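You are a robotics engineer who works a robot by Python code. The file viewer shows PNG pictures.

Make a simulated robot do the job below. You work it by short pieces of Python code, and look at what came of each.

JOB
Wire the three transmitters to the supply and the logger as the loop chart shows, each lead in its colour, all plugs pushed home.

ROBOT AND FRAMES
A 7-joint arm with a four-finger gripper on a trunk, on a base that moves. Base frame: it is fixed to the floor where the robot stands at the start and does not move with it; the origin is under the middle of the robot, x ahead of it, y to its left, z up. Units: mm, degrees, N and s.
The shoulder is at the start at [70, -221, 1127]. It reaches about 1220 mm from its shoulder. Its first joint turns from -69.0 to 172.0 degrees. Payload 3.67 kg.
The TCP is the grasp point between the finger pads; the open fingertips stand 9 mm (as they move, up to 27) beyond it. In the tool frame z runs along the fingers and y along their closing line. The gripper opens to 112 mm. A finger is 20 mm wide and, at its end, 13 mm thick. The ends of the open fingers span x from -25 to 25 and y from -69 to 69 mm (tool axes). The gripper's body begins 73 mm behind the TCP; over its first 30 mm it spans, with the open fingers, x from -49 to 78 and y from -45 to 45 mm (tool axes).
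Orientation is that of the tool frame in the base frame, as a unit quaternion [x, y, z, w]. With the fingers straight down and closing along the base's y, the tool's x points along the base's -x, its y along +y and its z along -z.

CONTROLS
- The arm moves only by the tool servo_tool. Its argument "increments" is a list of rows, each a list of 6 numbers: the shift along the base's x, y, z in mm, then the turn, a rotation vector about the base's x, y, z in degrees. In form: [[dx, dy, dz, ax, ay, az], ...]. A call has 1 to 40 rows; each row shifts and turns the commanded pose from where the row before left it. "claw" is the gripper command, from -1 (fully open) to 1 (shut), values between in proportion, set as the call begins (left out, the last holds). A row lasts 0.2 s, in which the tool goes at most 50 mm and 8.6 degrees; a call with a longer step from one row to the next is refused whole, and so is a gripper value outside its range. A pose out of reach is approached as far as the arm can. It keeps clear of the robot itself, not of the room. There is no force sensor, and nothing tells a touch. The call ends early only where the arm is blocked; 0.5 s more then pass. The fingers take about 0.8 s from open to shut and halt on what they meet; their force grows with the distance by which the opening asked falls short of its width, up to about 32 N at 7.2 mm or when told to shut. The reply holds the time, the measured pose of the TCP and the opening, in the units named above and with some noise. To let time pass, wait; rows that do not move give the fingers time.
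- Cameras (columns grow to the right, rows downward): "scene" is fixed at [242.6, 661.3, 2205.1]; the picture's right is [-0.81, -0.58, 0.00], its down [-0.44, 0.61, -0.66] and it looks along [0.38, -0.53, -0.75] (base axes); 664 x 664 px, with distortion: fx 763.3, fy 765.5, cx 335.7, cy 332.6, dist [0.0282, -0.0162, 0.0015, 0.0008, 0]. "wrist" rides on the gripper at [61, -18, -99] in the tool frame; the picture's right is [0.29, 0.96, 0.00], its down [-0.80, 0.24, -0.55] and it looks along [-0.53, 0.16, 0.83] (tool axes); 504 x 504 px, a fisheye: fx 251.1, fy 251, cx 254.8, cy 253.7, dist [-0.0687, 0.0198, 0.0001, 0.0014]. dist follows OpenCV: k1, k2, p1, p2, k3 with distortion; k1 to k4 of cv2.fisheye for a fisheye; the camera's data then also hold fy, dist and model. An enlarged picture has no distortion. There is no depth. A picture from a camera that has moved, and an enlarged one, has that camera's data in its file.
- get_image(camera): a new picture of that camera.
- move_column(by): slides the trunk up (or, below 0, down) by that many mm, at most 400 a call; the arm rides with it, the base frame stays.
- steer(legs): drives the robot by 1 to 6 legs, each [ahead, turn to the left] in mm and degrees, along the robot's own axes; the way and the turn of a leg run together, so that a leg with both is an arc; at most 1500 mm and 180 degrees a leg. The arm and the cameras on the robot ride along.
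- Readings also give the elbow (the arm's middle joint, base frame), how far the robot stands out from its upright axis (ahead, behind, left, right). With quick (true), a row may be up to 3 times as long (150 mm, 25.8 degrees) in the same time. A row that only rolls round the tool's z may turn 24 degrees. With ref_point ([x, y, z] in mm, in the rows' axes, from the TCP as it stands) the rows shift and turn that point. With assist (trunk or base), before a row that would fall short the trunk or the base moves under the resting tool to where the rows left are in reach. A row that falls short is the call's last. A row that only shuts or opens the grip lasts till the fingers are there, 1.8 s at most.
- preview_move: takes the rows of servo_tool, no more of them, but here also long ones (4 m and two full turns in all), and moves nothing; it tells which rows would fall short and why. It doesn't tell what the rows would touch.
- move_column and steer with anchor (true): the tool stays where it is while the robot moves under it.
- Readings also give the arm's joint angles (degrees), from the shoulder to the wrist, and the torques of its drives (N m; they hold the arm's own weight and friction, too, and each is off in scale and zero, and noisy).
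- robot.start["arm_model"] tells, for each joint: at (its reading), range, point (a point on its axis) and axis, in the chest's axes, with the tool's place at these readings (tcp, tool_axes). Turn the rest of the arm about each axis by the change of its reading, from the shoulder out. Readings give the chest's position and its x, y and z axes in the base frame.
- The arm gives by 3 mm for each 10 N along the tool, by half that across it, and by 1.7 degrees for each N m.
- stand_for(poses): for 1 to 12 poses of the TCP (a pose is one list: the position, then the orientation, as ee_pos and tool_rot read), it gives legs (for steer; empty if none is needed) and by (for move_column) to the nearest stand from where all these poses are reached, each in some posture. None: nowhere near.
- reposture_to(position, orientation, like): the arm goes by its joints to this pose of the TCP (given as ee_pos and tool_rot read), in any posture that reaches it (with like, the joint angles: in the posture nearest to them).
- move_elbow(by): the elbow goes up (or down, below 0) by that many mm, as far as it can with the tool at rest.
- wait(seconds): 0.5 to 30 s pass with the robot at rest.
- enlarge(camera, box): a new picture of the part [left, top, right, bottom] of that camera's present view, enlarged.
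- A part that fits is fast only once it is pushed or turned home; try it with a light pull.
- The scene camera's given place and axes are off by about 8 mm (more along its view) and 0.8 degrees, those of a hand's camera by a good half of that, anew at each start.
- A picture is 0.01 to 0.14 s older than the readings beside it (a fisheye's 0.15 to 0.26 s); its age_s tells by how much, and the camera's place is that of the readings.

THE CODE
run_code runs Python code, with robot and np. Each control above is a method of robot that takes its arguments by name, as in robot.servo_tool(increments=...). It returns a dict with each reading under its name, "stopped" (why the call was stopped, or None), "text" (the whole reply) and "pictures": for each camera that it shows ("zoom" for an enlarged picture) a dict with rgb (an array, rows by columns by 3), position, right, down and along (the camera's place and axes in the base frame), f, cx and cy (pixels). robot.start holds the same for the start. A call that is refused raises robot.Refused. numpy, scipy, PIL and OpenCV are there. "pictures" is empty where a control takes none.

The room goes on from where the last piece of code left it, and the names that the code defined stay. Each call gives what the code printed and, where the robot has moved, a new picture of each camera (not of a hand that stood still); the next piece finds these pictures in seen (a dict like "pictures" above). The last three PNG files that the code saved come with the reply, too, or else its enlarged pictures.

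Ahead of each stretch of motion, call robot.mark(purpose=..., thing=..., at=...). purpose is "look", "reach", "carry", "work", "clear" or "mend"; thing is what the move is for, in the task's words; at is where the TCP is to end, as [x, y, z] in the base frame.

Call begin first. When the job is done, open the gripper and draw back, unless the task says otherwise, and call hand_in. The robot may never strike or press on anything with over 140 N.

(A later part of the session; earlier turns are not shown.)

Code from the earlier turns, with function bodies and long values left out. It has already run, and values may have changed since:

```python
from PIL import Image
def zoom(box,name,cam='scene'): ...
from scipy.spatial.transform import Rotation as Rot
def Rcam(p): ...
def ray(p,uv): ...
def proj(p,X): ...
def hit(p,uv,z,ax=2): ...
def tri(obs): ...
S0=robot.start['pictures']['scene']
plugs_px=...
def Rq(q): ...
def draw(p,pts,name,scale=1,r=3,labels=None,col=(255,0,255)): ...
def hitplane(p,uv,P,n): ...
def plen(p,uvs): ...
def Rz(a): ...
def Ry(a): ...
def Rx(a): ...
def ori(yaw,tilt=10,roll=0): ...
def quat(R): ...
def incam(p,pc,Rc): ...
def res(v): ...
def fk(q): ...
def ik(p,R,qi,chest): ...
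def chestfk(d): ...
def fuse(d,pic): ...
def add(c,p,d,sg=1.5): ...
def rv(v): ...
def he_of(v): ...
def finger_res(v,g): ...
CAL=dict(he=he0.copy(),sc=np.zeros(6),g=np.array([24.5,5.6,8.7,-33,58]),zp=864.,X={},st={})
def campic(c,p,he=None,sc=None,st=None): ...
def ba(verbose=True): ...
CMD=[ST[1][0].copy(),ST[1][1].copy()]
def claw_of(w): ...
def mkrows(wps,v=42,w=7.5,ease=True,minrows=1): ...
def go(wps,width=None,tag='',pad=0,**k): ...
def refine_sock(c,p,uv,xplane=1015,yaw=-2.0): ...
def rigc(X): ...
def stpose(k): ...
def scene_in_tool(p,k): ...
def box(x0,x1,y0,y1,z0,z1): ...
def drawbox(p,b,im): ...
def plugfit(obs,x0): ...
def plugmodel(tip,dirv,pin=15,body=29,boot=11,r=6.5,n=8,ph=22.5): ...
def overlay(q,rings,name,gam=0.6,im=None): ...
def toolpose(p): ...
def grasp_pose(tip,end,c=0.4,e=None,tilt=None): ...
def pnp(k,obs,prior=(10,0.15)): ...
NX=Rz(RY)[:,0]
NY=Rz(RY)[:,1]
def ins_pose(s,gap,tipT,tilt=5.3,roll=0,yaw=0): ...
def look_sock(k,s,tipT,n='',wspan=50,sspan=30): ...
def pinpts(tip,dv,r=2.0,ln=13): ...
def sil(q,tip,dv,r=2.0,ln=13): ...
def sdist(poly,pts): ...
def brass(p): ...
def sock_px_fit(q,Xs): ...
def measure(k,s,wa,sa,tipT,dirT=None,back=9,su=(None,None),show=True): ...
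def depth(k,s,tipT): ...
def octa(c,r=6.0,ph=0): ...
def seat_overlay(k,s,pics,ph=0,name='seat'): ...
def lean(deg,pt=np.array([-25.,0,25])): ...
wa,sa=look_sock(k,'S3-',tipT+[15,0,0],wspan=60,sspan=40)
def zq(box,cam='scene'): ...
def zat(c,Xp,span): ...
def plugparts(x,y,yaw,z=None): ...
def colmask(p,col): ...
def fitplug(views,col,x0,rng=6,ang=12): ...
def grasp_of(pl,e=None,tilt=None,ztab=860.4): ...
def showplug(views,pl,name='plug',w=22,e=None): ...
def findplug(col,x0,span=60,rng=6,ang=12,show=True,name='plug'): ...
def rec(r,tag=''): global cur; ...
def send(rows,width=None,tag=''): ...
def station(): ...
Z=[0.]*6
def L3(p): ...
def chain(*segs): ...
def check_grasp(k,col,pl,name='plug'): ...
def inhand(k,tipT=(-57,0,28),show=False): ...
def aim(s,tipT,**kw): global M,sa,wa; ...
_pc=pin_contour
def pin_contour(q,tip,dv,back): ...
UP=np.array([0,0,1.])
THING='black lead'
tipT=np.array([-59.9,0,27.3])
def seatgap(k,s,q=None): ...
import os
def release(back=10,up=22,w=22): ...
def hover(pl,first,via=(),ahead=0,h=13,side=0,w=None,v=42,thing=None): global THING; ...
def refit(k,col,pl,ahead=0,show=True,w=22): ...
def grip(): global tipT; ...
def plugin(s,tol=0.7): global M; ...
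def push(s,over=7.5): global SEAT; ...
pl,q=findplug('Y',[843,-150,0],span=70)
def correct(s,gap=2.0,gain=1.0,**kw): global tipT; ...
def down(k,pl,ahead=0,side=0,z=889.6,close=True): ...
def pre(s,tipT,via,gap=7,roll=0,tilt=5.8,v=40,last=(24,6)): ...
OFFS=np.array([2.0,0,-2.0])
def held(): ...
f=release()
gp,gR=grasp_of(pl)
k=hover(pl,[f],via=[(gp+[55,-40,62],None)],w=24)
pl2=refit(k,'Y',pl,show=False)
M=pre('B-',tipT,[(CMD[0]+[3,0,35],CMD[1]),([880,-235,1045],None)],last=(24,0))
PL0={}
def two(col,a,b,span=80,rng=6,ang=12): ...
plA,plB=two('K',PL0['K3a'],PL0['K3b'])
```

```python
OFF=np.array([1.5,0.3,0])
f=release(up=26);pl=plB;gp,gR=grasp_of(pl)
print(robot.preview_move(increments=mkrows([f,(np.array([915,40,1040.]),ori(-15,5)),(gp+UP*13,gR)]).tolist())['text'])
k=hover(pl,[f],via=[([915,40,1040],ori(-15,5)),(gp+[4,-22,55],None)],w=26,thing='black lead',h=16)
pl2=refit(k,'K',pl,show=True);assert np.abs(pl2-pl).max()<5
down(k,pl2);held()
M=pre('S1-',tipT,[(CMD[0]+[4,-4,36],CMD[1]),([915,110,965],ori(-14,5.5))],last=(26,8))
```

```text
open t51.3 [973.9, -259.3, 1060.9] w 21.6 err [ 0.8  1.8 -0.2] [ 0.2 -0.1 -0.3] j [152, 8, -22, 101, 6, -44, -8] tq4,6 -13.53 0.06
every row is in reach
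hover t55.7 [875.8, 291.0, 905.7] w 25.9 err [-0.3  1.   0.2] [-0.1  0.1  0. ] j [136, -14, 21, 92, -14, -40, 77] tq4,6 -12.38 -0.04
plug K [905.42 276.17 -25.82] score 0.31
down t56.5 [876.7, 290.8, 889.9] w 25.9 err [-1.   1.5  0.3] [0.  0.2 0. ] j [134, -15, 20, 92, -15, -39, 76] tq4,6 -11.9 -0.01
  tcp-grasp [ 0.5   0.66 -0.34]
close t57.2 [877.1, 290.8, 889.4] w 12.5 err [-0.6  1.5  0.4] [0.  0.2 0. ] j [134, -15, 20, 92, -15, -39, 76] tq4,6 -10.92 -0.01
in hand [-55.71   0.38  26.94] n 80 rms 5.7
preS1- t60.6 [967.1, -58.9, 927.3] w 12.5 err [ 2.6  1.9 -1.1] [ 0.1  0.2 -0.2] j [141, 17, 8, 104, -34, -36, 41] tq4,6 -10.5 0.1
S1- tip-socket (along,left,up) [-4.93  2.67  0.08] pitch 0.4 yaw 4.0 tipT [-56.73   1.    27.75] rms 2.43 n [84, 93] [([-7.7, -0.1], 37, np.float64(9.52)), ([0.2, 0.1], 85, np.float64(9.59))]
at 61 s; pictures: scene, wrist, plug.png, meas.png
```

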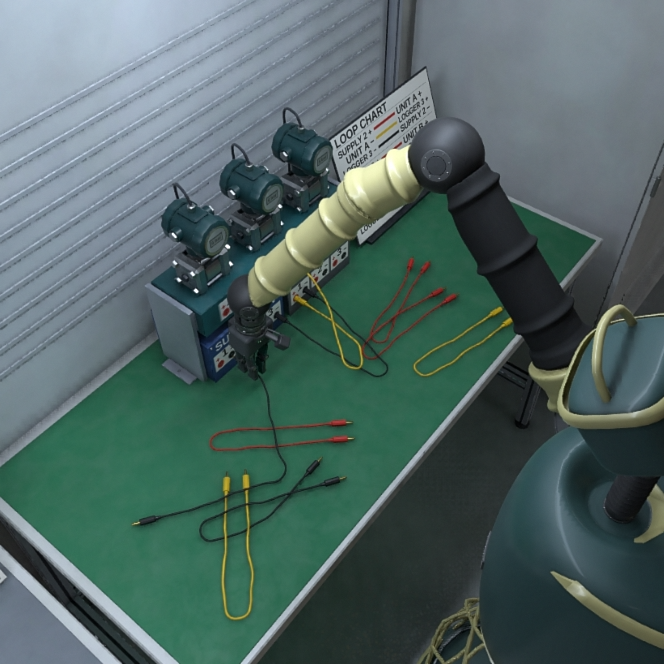

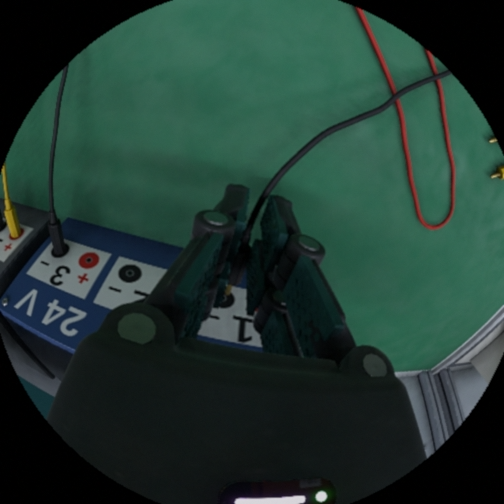

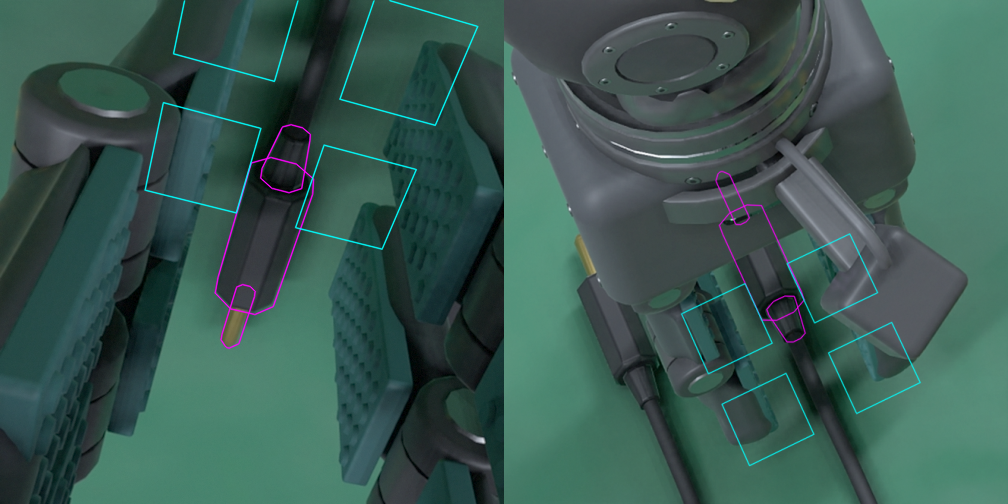

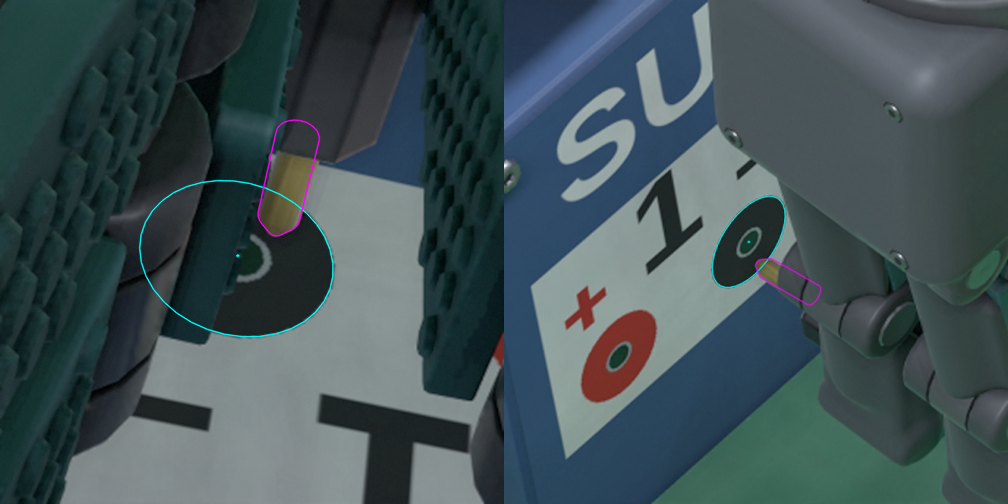

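```python
SBACK=3.8
def pin_contour(q,tip,dv,back):
    return _pc(q,tip,dv,min(back,4.3) if q['rgb'].shape[0]==504 else min(back,SBACK))
M=measure(cur['st'],'S1-',wa,sa,tipT)
plugin('S1-')
def px2pl(tip,end,p=None):
    A,C=hit(campic('S',S0 if p is None else p),[tip,end],866.4);d=A-C;return np.r_[((A+C)/2)[:2],np.degrees(np.arctan2(d[1],d[0]))]
pl,q=findplug('K',px2pl((133,524),(160,517)),span=80,rng=12,ang=12)
```

```text
S1- tip-socket (along,left,up) [-4.84  2.54  0.02] pitch 1.3 yaw -0.1 tipT [-56.81   0.86  27.82] rms 0.87 n [76, 53] [([-7.7, -0.1], 37, np.float64(9.52)), ([0.2, 0.1], 85, np.float64(9.59))]
corr t61.4 [968.9, -61.8, 928.2] w 12.5 err [ 2.7  1.6 -0.2] [0.1 0.2 0.1] j [141, 17, 8, 104, -34, -36, 41] tq4,6 -11.08 0.04
S1- tip-socket (along,left,up) [-3.3  -0.54  0.73] pitch 2.2 yaw -0.1 tipT [-56.58   0.67  27.84] rms 0.69 n [77, 54] [([-6.1, 2.3], 47, np.float64(9.51)), ([0.3, 0.0], 84, np.float64(9.61))]
corr t62.3 [969.2, -60.8, 926.6] w 12.5 err [ 2.7  2.1 -1.1] [ 0.1  0.2 -0.2] j [141, 17, 8, 104, -34, -36, 41] tq4,6 -10.82 -0.03
S1- tip-socket (along,left,up) [-3.44 -0.12  0.17] pitch 0.9 yaw -0.1 tipT [-56.46   0.45  26.43] rms 0.74 n [75, 55] [([-3.6, -6.3], 47, np.float64(9.51)), ([0.3, 0.1], 85, np.float64(9.6))]
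push t63.6 [988.3, -63.3, 927.8] w 11.9 err [-4.7  1.1 -2.3] [ 0.   1.3 -0.2] j [139, 18, 9, 101, -34, -38, 40] tq4,6 -23.33 3.34
  depth pushed [15.85 -0.57  1.48] F 16 lean 0.9
pull t64.5 [987.9, -63.6, 927.3] w 11.9 err [ 2.1  0.4 -0.2] [ 0.1 -0.3  0.1] j [139, 17, 8, 101, -34, -37, 40] tq4,6 -10.81 -0.66
  depth pulled [15.6  -0.41  2.13] F -3
plug K [926.73 319.36  51.83] score 0.53
at 65 s; pictures: scene, wrist, meas.png, seat.png, plug.png
```

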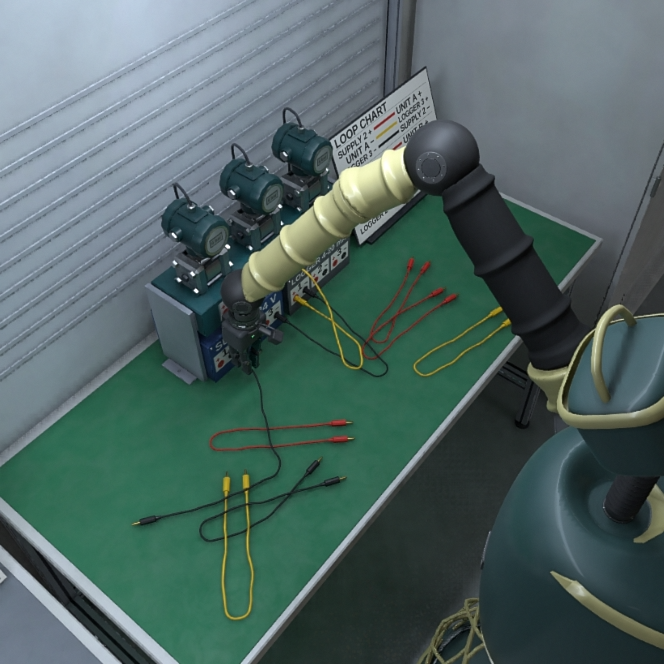

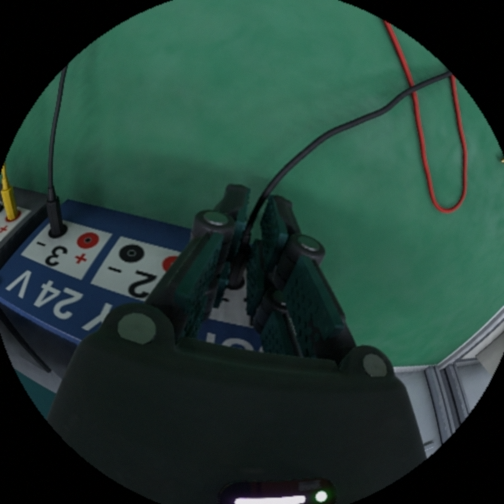

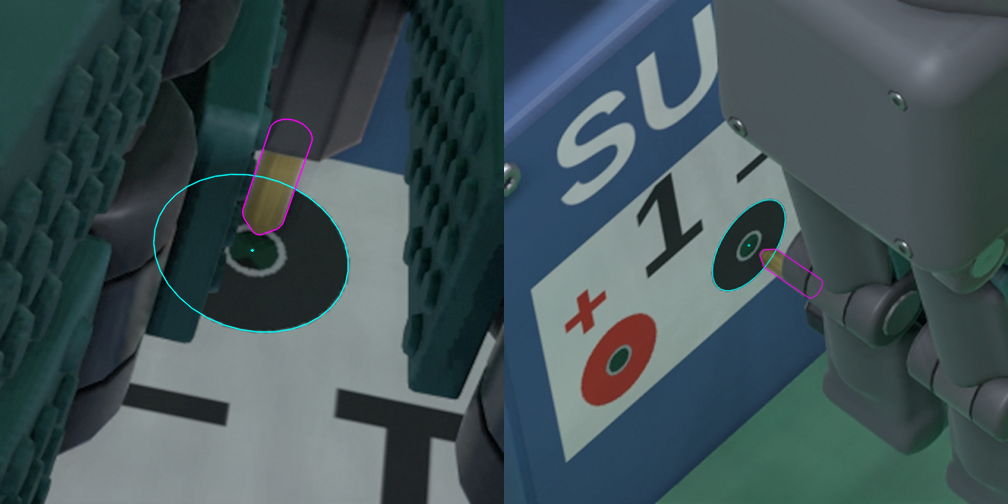

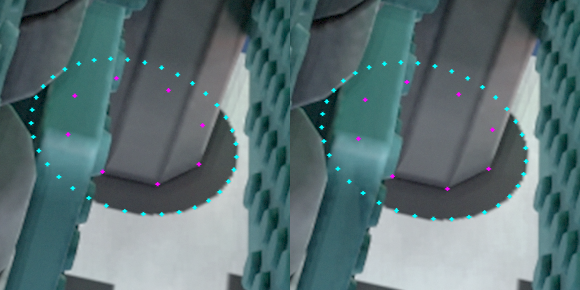

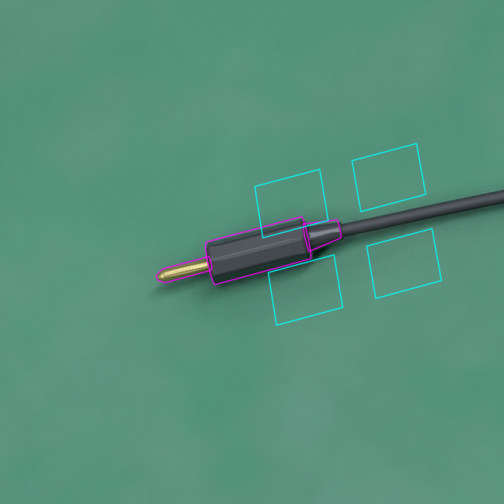

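```python
def plugin(s,tol=1.0):
    global M
    for i in range(3):
        if max(abs(M[0][1]),abs(M[0][2]))<tol and M[0][0]>-8.5: break
        assert max(abs(M[0][1]),abs(M[0][2]))<5.5 and -12<M[0][0]<-0.5
        M=correct(s,gap=3.0,gain=0.9)
    else: raise RuntimeError('not aligned')
    push(s)
OFFS=np.array([2.2,1.3,-0.8])
f=release();gp,gR=grasp_of(pl)
k=hover(pl,[f],via=[([925,110,975],ori(22,5)),(gp+[2,-22,55],None)],w=28,h=16)
pl2=refit(k,'K',pl,show=False);assert np.abs(pl2-pl).max()<5
down(k,pl2);held()
SBACK=6
M=pre('L2-',tipT,[(CMD[0]+[-3,-4,40],CMD[1]),([855,130,1010],ori(32,5)),([795,-70,1040],ori(12,5)),([790,-250,1040],ori(-3,5.5)),([865,-372,985],None)],last=(26,10),v=44)
```

```text
open t65.3 [989.5, -63.1, 926.9] w 22.0 err [ 1.7  1.  -0.6] [ 0.1 -0.3  0.1] j [139, 18, 8, 101, -34, -37, 40] tq4,6 -10.98 0.12
hover t68.2 [904.2, 295.1, 906.2] w 28.2 err [-1.4  1.   0.7] [-0.2 -0.1 -0.5] j [127, 1, 35, 90, -40, -45, 13] tq4,6 -10.84 0.11
plug K [925.11 318.11  51.14] score 0.83
down t69.0 [907.6, 293.1, 889.6] w 28.2 err [0.7 0.9 1. ] [-0.2 -0.  -0.3] j [126, 2, 34, 90, -41, -44, 14] tq4,6 -10.4 -0.06
  tcp-grasp [-1.23 -2.06  0.11]
close t70.0 [906.2, 291.8, 888.9] w 12.3 err [-0.7 -0.4  0.9] [-0.1  0.  -0.2] j [126, 2, 34, 90, -41, -44, 14] tq4,6 -10.17 0.02
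in hand [-57.73  -0.52  27.36] n 72 rms 3.3
preL2- t75.5 [941.2, -381.2, 925.7] w 11.9 err [-0.9  3.2 -1.7] [ 0.1 -0.1 -0.2] j [150, 28, -21, 105, -21, -32, 3] tq4,6 -11.1 0.05
L2- tip-socket (along,left,up) [-10.02   1.26  -1.04] pitch 2.0 yaw -0.2 tipT [-58.09   0.05  27.83] rms 0.88 n [72, 74] [([-3.9, -0.0], 51, np.float64(9.5)), ([0.6, 0.9], 90, np.float64(9.61))]
at 76 s; pictures: scene, wrist, meas.png
```

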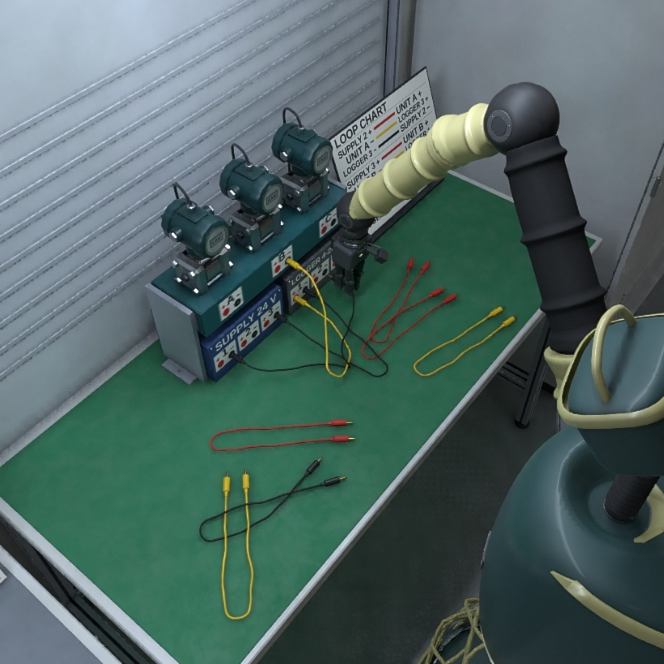

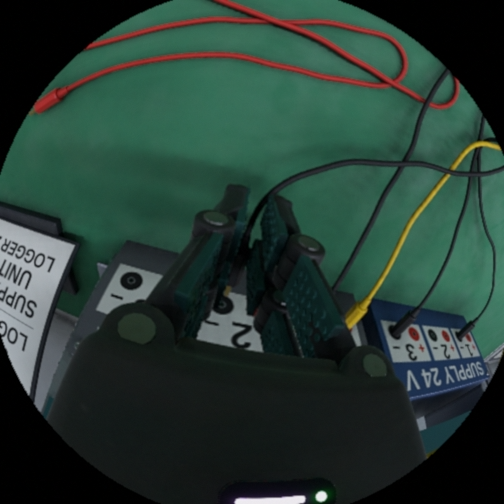

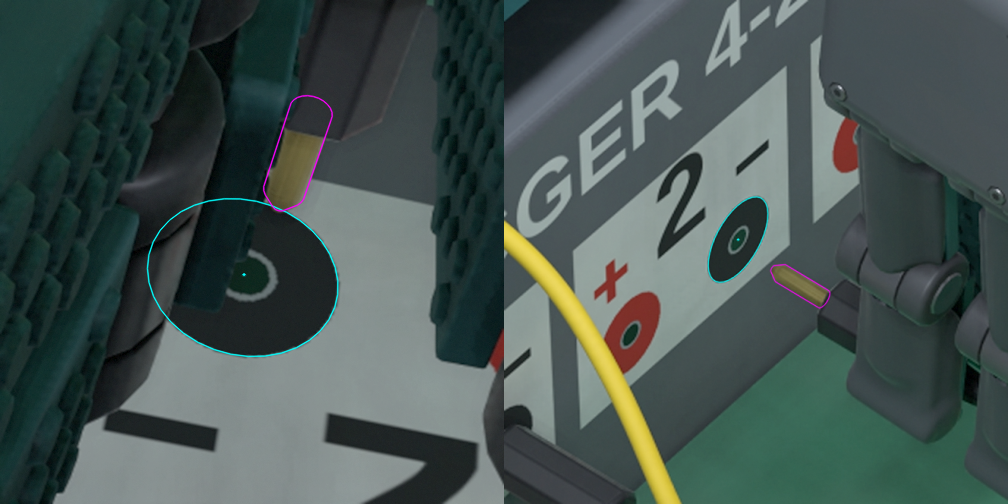

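```python
plugin('L2-')
plA,plB=two('R',PL0['R3a'],PL0['R3b']);os.remove('meas.png')
```

```text
corr t76.4 [949.1, -385.9, 927.5] w 11.9 err [ 0.   0.  -0.8] [ 0.1 -0.1 -0.2] j [150, 29, -20, 104, -21, -33, 3] tq4,6 -11.02 0.12
L2- tip-socket (along,left,up) [-2.8  -0.33  1.58] pitch 0.4 yaw 0.1 tipT [-57.39   0.93  26.89] rms 1.07 n [73, 73] [([-14.1, -1.2], 46, np.float64(9.5)), ([0.6, 0.9], 85, np.float64(9.61))]
corr t77.3 [949.4, -383.4, 927.2] w 11.9 err [0.3 2.2 0.3] [ 0.1 -0.1 -0.2] j [150, 29, -20, 104, -21, -33, 3] tq4,6 -11.1 0.11
L2- tip-socket (along,left,up) [-1.84  0.34  0.7 ] pitch 0.8 yaw -0.2 tipT [-57.86   0.13  27.4 ] rms 0.83 n [73, 74] [([-4.4, -0.2], 44, np.float64(9.51)), ([0.6, 0.8], 85, np.float64(9.6))]
push t78.6 [967.1, -386.1, 926.8] w 11.9 err [-7.1  1.4 -2.2] [0.1 1.5 0.1] j [148, 30, -18, 100, -21, -37, 3] tq4,6 -24.63 5.5
  depth pushed [15.98  0.2   0.12] F 22 lean 0.4
pull t79.5 [966.7, -386.5, 926.2] w 11.9 err [2.2 0.4 0. ] [ 0.  -0.4  0.1] j [149, 30, -19, 101, -22, -34, 3] tq4,6 -10.22 -0.18
  depth pulled [15.74 -0.34  0.02] F -1
plug R [ 748.24  -74.55 -141.71] score 0.92
plug R [ 722.    -45.   -143.01] score 0.93
at 80 s; pictures: scene, wrist, seat.png, plug.png
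```

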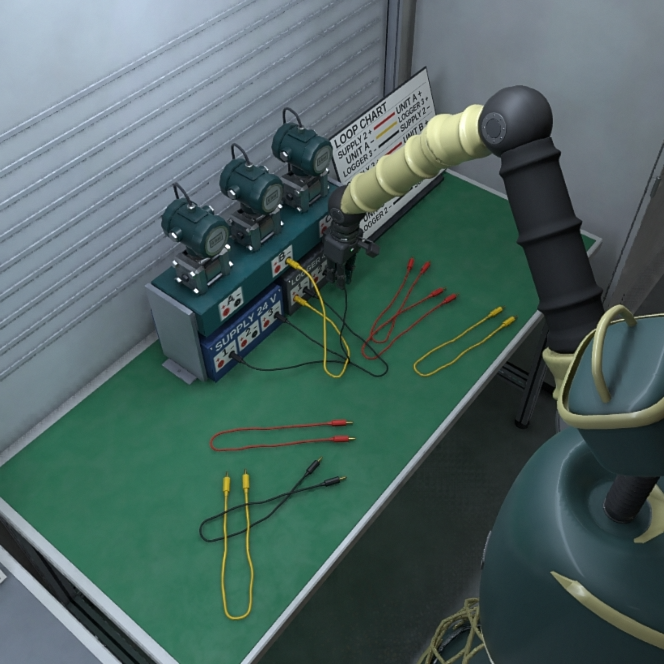

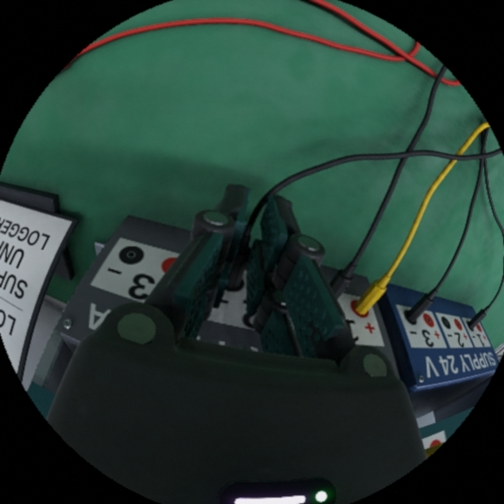

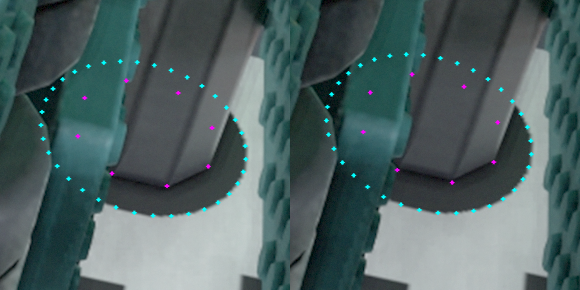

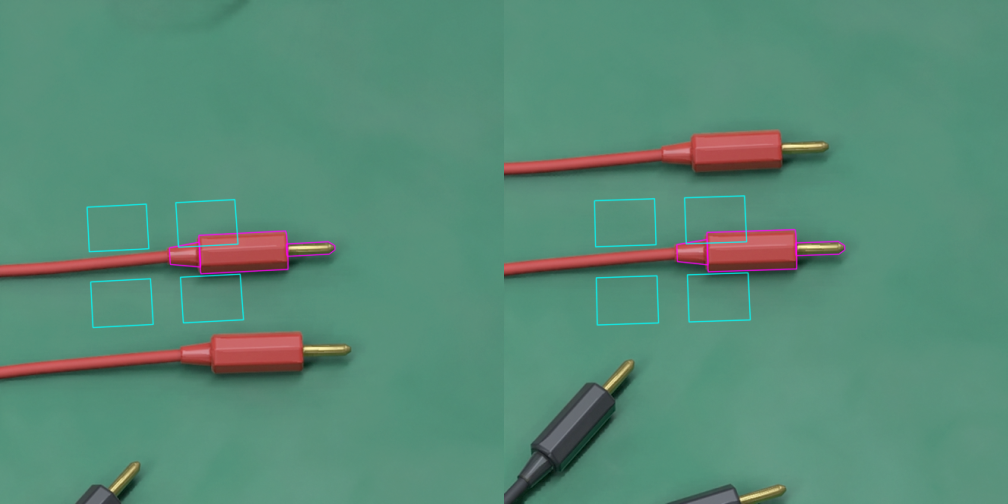

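```python
def push(s,over=7.5):
    global SEAT
    rel=M[0];tT=M[3];robot.mark(purpose='work',thing=THING,at=L3(ins_pose(s,-16,tT)[0]))
    e=-tT[0]-41;tilt=np.degrees(np.arcsin(CMD[1][:,2]@NX));ln=0.4 if CAL['X'][s][2]>1000 else float(np.clip(np.degrees(np.arcsin((25.8-e)/107))+1.2-tilt,0.4,2.2))
    def dep():
        k,_=station();t,R=stpose(k);d=t+R@tT-CAL['X'][s];return k,np.array([d@NX,d@NY,d[2]])
    tq0=cur['joint torques'][5]
    a=np.r_[NX*(-rel[0]+3)-(NY*rel[1]+UP*rel[2]),0,0,0]
    send([a,np.r_[NX*9+UP*0.6,0,0,0],lean(ln*.6)+np.r_[NX*7+UP*1.2,0,0,0],lean(ln*.4)+np.r_[NX*(over-3)+UP*0.7,0,0,0],Z,Z],tag='push')
    k,d1=dep();i1=seatgap(k,s);F=np.hypot(cur['joint torques'][5]-tq0,cur['joint torques'][4])/0.245;print('  depth pushed',d1,'F %.0f lean %.1f'%(F,ln))
    if d1[0]<14.3 or F<13: Image.fromarray(i1).save('seat.png');raise RuntimeError('not home')
    b=F*0.42+1.6
    send([lean(-ln)+np.r_[-NX*(b-2.5)-UP*2.0,0,0,0],np.r_[-NX*2.5-UP*0.7,0,0,0],Z,Z],tag='pull')
    k,d2=dep();i2=seatgap(k,s);print('  depth pulled',d2,'F %.0f'%((cur['joint torques'][5]-tq0)/0.245));SEAT=np.hstack([i1,i2]);Image.fromarray(SEAT).save('seat.png')
    assert d2[0]>14
send([np.r_[-NX*1.5,0,0,0],Z],tag='pull+')
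f=release();pl=plA;gp,gR=grasp_of(pl)
via=[([890,-392,1000],ori(-22,5)),([795,-300,1040],ori(-65,5)),([768,-140,1005],ori(-115,5)),(gp+[0,-10,50],None)]
pv=robot.preview_move(increments=mkrows([f]+[(np.array(a,float),gR if b is None else b) for a,b in via]+[(gp+UP*15,gR)],w=8.2).tolist())['text'];print(pv);assert pv.startswith('every')
k=hover(pl,[f],via=via,w=26,h=16,thing='red lead')
pl2=refit(k,'R',pl,show=False);assert np.abs(pl2-pl).max()<5
down(k,pl2);held()
SBACK=3.2
M=pre('S1+',tipT,[(CMD[0]+[3,1,32],CMD[1]),([850,-25,955],ori(-60,5))],last=(30,10))
```

```text
pull+ t80.0 [966.7, -386.7, 926.2] w 11.9 err [3.7 0.1 0. ] [ 0.3 -0.4  0.4] j [149, 30, -19, 101, -22, -34, 3] tq4,6 -10.76 -0.69
open t81.1 [966.2, -387.0, 927.0] w 22.2 err [ 1.2 -0.   0.8] [-0.   0.2  0. ] j [148, 30, -19, 101, -21, -35, 3] tq4,6 -11.54 -0.01
every row is in reach
hover t86.9 [773.5, -50.4, 903.0] w 26.1 err [ 1.9  4.8 -2.5] [ 0.1 -0.2 -0.1] j [148, -12, -8, 126, 26, -30, 133] tq4,6 -7.8 -0.28
plug R [ 748.76  -75.98 -141.32] score 0.83
down t87.7 [773.9, -57.6, 890.1] w 26.1 err [ 2.   2.6 -1.6] [ 0.1 -0.2 -0.5] j [146, -11, -8, 126, 26, -28, 132] tq4,6 -6.94 -0.11
  tcp-grasp [-0.62  1.36 -0.45]
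close t88.9 [774.1, -57.9, 889.8] w 12.2 err [ 2.2  2.3 -1.3] [ 0.2 -0.1  0.1] j [146, -11, -8, 126, 26, -28, 132] tq4,6 -6.97 -0.19
in hand [-55.45  -0.05  29.02] n 71 rms 4.5
preS1+ t93.9 [967.5, -27.9, 929.8] w 12.2 err [ 1.  -0.2  0.5] [-0.  -0.2 -0.4] j [140, 15, 10, 103, -34, -37, 44] tq4,6 -11.2 -0.06
S1+ tip-socket (along,left,up) [-8.26 -0.97  1.63] pitch 4.1 yaw -0.3 tipT [-55.3    0.33  28.79] rms 2.49 n [77, 59] [([-8.5, -1.0], 49, np.float64(9.5)), ([0.5, -0.2], 90, np.float64(9.6))]
at 94 s; pictures: scene, wrist, meas.png
```

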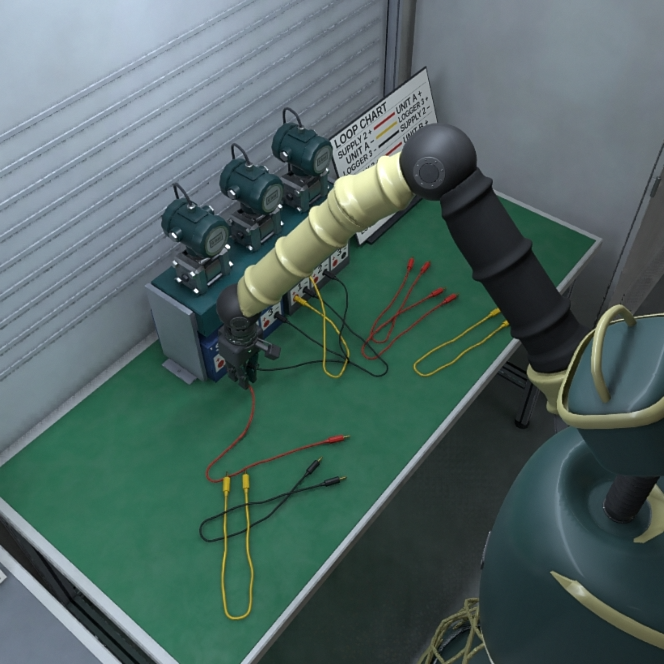

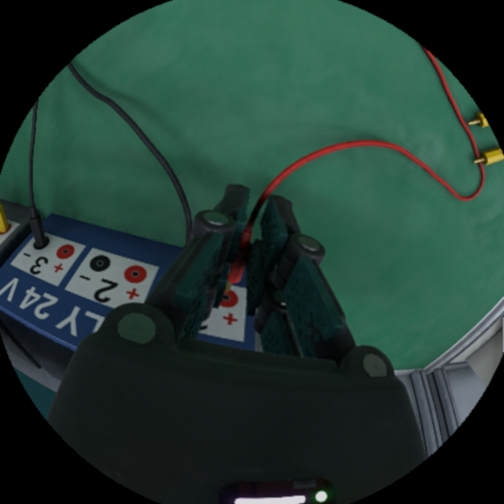

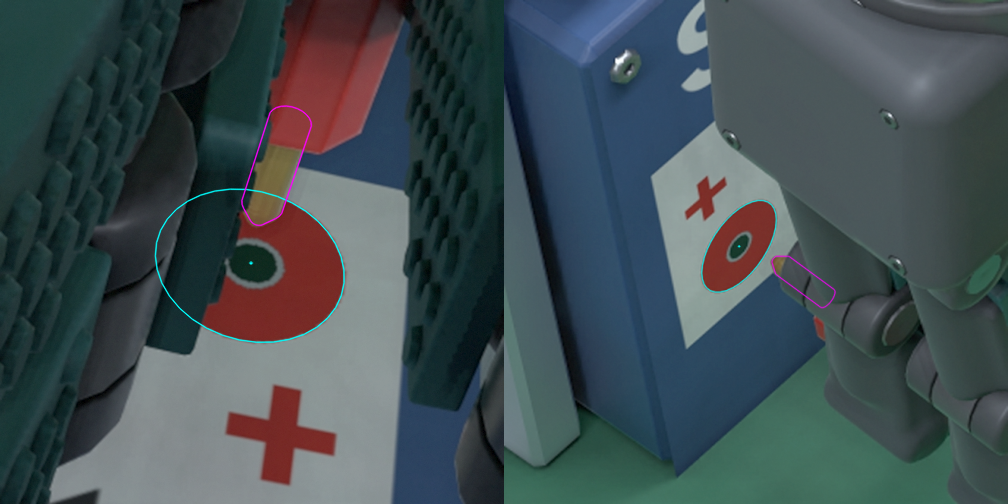

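```python
SBACK=1.7
M=measure(cur['st'],'S1+',wa,sa,tipT)
plugin('S1+')
plA,plB=two('R',PL0['R2a'],PL0['R2b'])
```

```text
S1+ tip-socket (along,left,up) [-8.06 -0.98  1.44] pitch 2.7 yaw -0.8 tipT [-55.49   0.32  29.  ] rms 1.65 n [76, 30] [([-8.5, -1.0], 49, np.float64(9.5)), ([0.5, -0.2], 90, np.float64(9.6))]
corr t94.7 [972.6, -26.4, 928.7] w 12.1 err [1.  0.7 0.6] [-0.  -0.2 -0.4] j [140, 15, 10, 103, -34, -37, 44] tq4,6 -11.28 -0.04
S1+ tip-socket (along,left,up) [-2.7  -0.36  0.24] pitch 9.0 yaw -0.5 tipT [-55.88  -0.29  28.65] rms 1.49 n [90, 31] [([2.6, -4.2], 46, np.float64(9.54)), ([0.4, -0.1], 62, np.float64(9.59))]
push t96.0 [992.2, -27.8, 928.5] w 12.1 err [-5.1  0.6 -1.2] [-0.3  1.4 -0.5] j [138, 15, 11, 99, -33, -39, 42] tq4,6 -23.02 4.08
  depth pushed [16.75 -0.93  0.73] F 18 lean 1.3
pull t96.9 [991.8, -27.9, 928.0] w 12.1 err [ 3.3 -0.1  0.4] [-0.  -0.3 -0.4] j [138, 15, 10, 100, -33, -38, 42] tq4,6 -8.31 -0.5
  depth pulled [16.41 -0.59  0.2 ] F -2
plug R [ 769.77 -519.97 -110.22] score 0.89
plug R [ 733.82 -520.28 -107.54] score 0.88
at 97 s; pictures: scene, wrist, meas.png, seat.png, plug.png
```

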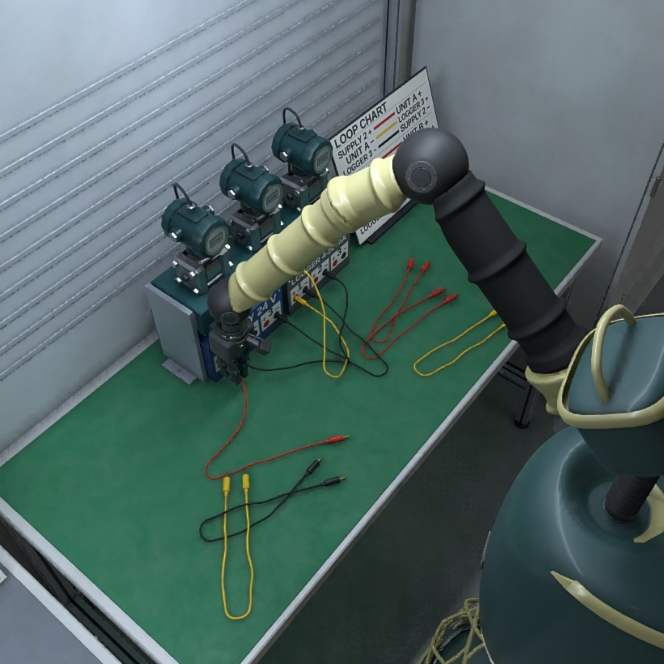

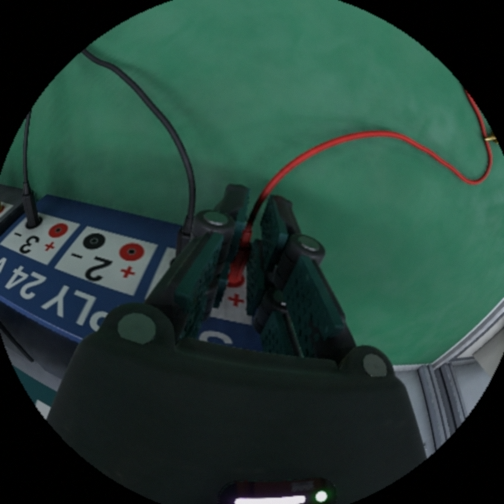

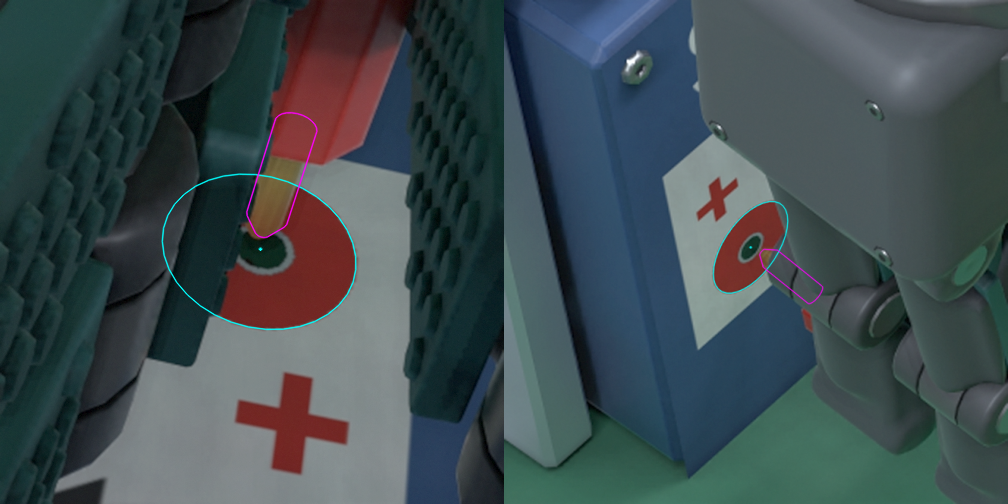

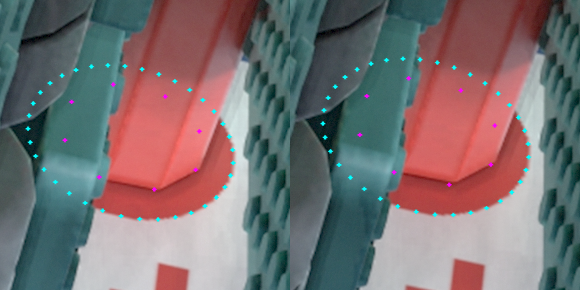

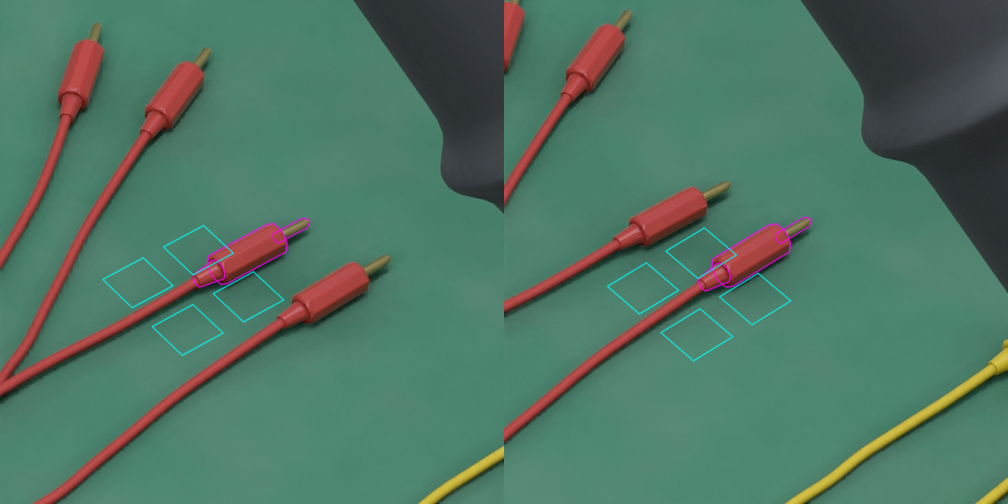

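```python
def check(f,via,gp,gR):
    pv=robot.preview_move(increments=mkrows([f]+[(np.array(a,float),gR if b is None else b) for a,b in via]+[(gp+UP*15,gR)],w=8.3,v=48).tolist())['text']
    assert pv.startswith('every'),pv
def fetch(pl,col,via,w=26,thing=None,ahead=0,side=0,up=22,back=10,go_down=True):
    global pl2
    f=release(up=up,back=back);gp,gR=grasp_of(pl);check(f,via,gp,gR)
    k=hover(pl,[f],via=via,w=w,h=16,thing=thing,ahead=ahead,side=side,v=45)
    pl2=refit(k,col,pl,show=not go_down,w=w)
    if np.abs(pl2-pl).max()>5: refit(k,col,pl,w=w);raise RuntimeError('plug not where expected')
    if go_down: down(k,pl2,ahead=ahead,side=side);held()
    return k
pl=plA;gp,gR=grasp_of(pl)
fetch(pl,'R',[([880,-50,1000],ori(-20,5)),([780,-230,1035],ori(-60,5)),(gp+[0,35,60],ori(-103,5))],w=24)
SBACK=4.5
M=pre('S2+',tipT,[(CMD[0]+[2,5,40],CMD[1]),([785,-370,1010],ori(-75,5)),([795,-200,1035],ori(-35,5)),([865,-105,990],None)],last=(26,12),v=44)
```

```text
open t97.6 [992.4, -25.7, 927.5] w 21.9 err [ 1.9  2.3 -0.1] [ 0.2  0.1 -0.4] j [138, 15, 11, 100, -33, -38, 42] tq4,6 -11.51 -0.04
hover t102.6 [778.9, -487.3, 904.2] w 23.6 err [-0.3  3.2 -1.3] [ 0.  -0.1 -0.3] j [154, 24, -40, 118, -10, -27, 89] tq4,6 -9.02 -0.06
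plug R [ 769.34 -520.67 -110.21] score 0.87
down t103.6 [781.8, -490.3, 888.9] w 23.6 err [ 0.8  2.6 -2. ] [ 0.1 -0.  -0.1] j [152, 25, -40, 117, -10, -26, 89] tq4,6 -8.37 0.08
  tcp-grasp [1.17 1.2  0.6 ]
close t104.6 [782.4, -492.8, 889.7] w 12.0 err [ 1.4  0.1 -0.6] [ 0.3 -0.  -0.1] j [153, 25, -40, 117, -10, -26, 89] tq4,6 -8.88 -0.08
in hand [-56.94   0.14  28.5 ] n 73 rms 3.5
preS2+ t109.6 [962.9, -101.5, 929.1] w 12.0 err [2.5 0.1 0.4] [-0.  -0.  -0.1] j [142, 20, 6, 106, -37, -36, 40] tq4,6 -10.88 0.02
S2+ tip-socket (along,left,up) [-7.54  1.04  2.45] pitch 0.9 yaw -1.0 tipT [-56.12   1.02  27.5 ] rms 2.89 n [76, 61] [([-22.8, 8.1], 40, np.float64(9.5)), ([-0.3, 0.6], 89, np.float64(9.54))]
at 110 s; pictures: scene, wrist, meas.png
```

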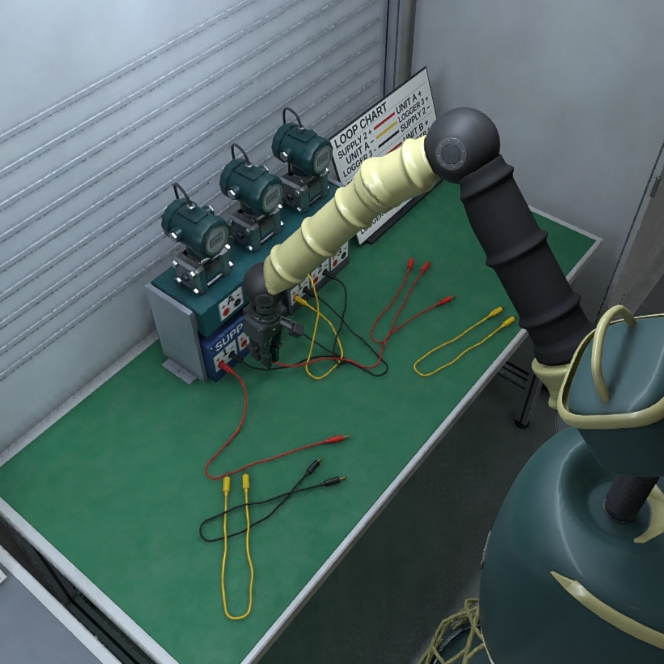

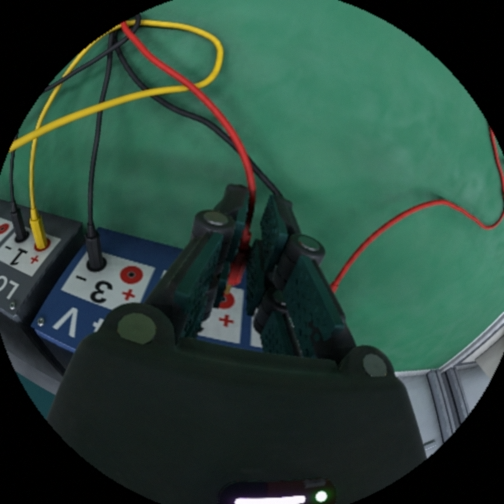

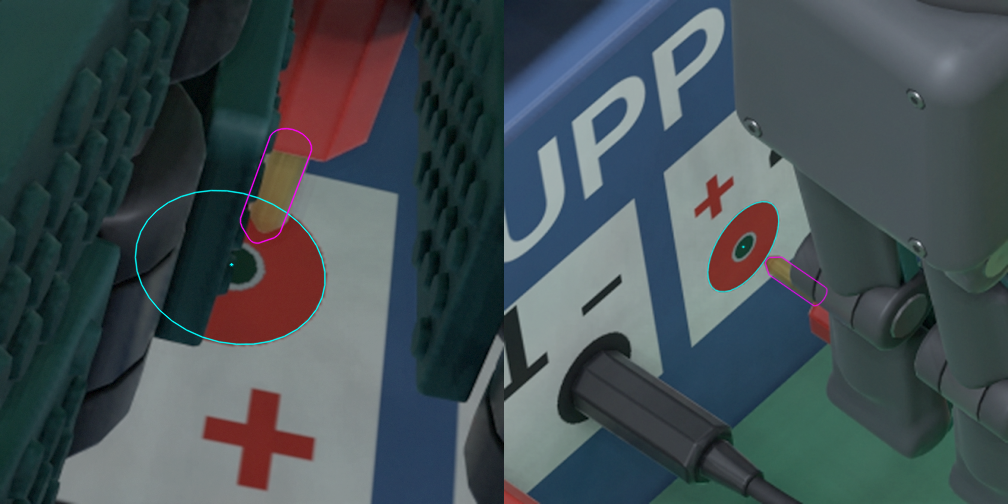

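```python
def pre(s,tipT,via,gap=7,roll=0,tilt=5.8,v=40,last=(24,6)):
    p,R=ins_pose(s,gap,tipT,tilt=tilt,roll=roll);robot.mark(purpose='carry',thing=THING,at=L3(p));p=p-OFFS
    wps=[(np.array(a,float),R if b is None else b) for a,b in via]+[(p-NX*last[0]+R[:,2]*-last[1],R),(p,R)]
    rows=chain(('p',wps,dict(v=v,w=8.3)),('r',[Z,Z,Z]))
    for i in range(0,len(rows),40): send(rows[i:i+40],tag='pre'+s)
    return aim(s,tipT)
OFFS=np.array([1.8,1.0,0.0])
rec(robot.wait(seconds=0.5));M=aim('S2+',tipT)
plugin('S2+')
pl,q=findplug('R',plB,span=80,rng=12)
```

```text
S2+ tip-socket (along,left,up) [-6.89  0.51  1.71] pitch 1.0 yaw -0.2 tipT [-56.77   0.52  28.4 ] rms 0.98 n [74, 61] [([-8.9, -0.7], 43, np.float64(9.53)), ([-0.3, 0.6], 89, np.float64(9.54))]
corr t111.0 [967.0, -101.0, 927.3] w 12.0 err [2.7 1.3 0.2] [-0.  -0.  -0.1] j [142, 20, 6, 105, -37, -36, 40] tq4,6 -10.61 -0.04
S2+ tip-socket (along,left,up) [-2.83 -0.35 -0.5 ] pitch 2.6 yaw -0.0 tipT [-56.64  -0.2   28.13] rms 0.86 n [78, 62] [([-1.0, 0.7], 47, np.float64(9.53)), ([-0.3, 0.7], 85, np.float64(9.54))]
push t112.3 [987.2, -103.3, 928.4] w 12.0 err [-3.1  0.3 -1.3] [ 0.   1.4 -0.2] j [140, 21, 7, 102, -36, -39, 38] tq4,6 -21.68 3.57
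  depth pushed [16.87 -0.94  0.48] F 16 lean 0.8
pull t113.2 [986.0, -103.8, 927.2] w 12.0 err [ 3.7 -0.7 -0.2] [ 0.1 -0.2 -0.2] j [141, 21, 7, 102, -36, -38, 39] tq4,6 -9.09 -0.44
  depth pulled [16.66 -0.73  0.53] F -2
plug R [ 744.11 -498.2  -108.08] score 0.89
at 113 s; pictures: scene, wrist, meas.png, seat.png, plug.png
```

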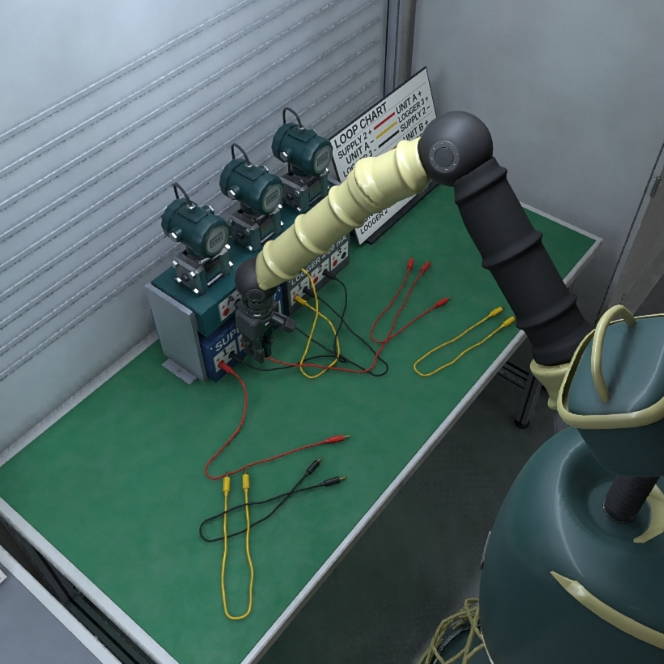

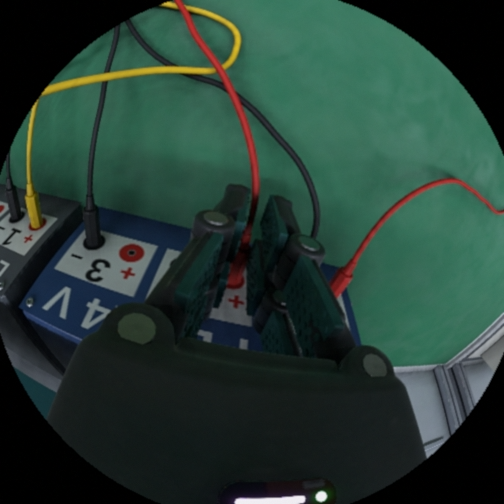

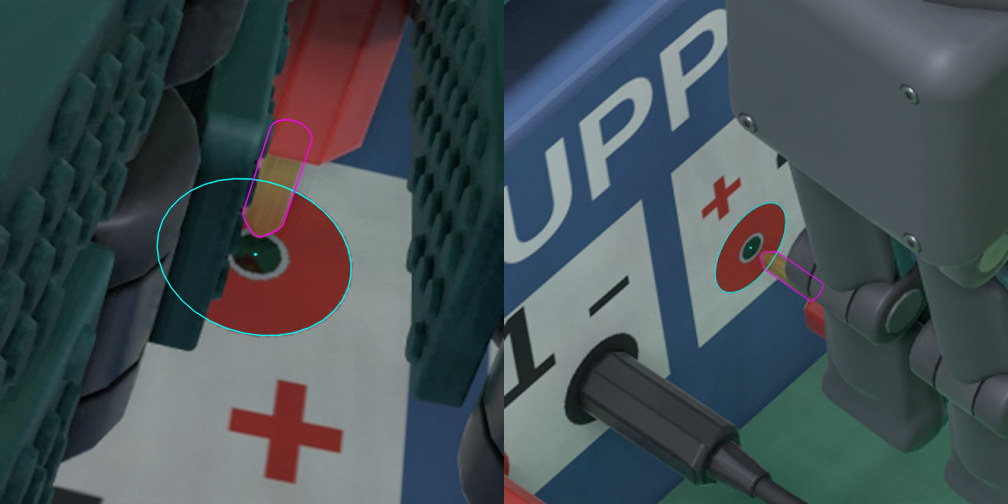

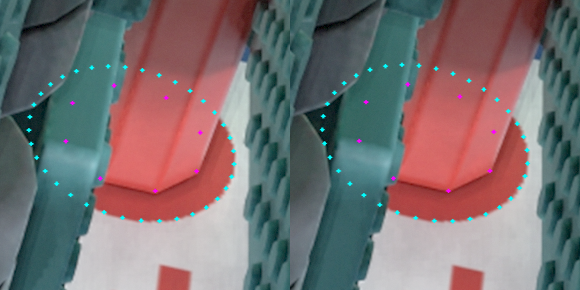

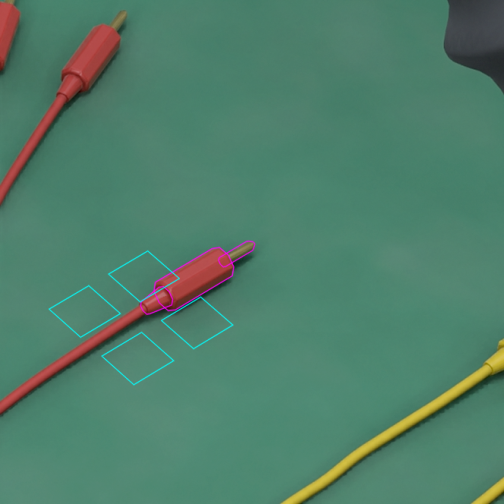

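```python
gp,gR=grasp_of(pl)
fetch(pl,'R',[([900,-105,1020],ori(-15,5)),([785,-250,1045],ori(-60,5)),(gp+[0,35,60],ori(-100,5))],w=28)
SBACK=3.5
M=pre('A+',tipT,[(CMD[0]+[2,5,45],CMD[1]),([765,-340,1040],ori(-75,5)),([790,-170,1085],ori(-35,5)),([870,-66,1072],None)],last=(26,2),v=44)
```

```text
open t113.7 [986.1, -104.1, 926.8] w 22.2 err [ 1.8 -0.9 -0.6] [-0.2 -0.2 -0.1] j [141, 21, 7, 102, -36, -38, 39] tq4,6 -11.16 -0.01
hover t118.4 [756.0, -468.4, 906.5] w 27.8 err [ 3.6 -0.   1. ] [ 0.1 -0.1  0.1] j [156, 23, -40, 122, -12, -25, 89] tq4,6 -8.31 -0.02
plug R [ 744.65 -499.8  -108.25] score 0.89
down t119.2 [752.9, -468.5, 889.8] w 27.8 err [2.1 0.2 1.2] [ 0.  -0.3 -0.3] j [154, 24, -40, 122, -12, -23, 90] tq4,6 -7.99 -0.05
  tcp-grasp [ 0.59 -1.96 -0.25]
close t120.0 [752.6, -468.2, 889.7] w 12.6 err [1.8 0.5 1.7] [-0.1 -0.1 -0.3] j [154, 23, -40, 122, -12, -23, 90] tq4,6 -7.56 0.13
in hand [-57.34  -0.73  28.42] n 73 rms 4.3
preA+ t124.2 [964.3, -66.2, 1061.3] w 12.6 err [ 1.6 -1.1 -0.5] [ 0.2  0.1 -0.2] j [152, 8, 0, 102, -13, -45, 24] tq4,6 -13.98 -0.02
A+ tip-socket (along,left,up) [-7.96  0.17  2.31] pitch 5.6 yaw -0.7 tipT [-56.79   0.93  26.13] rms 1.57 n [80, 57] [([-15.5, -15.0], 43, np.float64(9.51)), ([0.5, 0.2], 90, np.float64(9.6))]
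at 124 s; pictures: scene, wrist, meas.png
```

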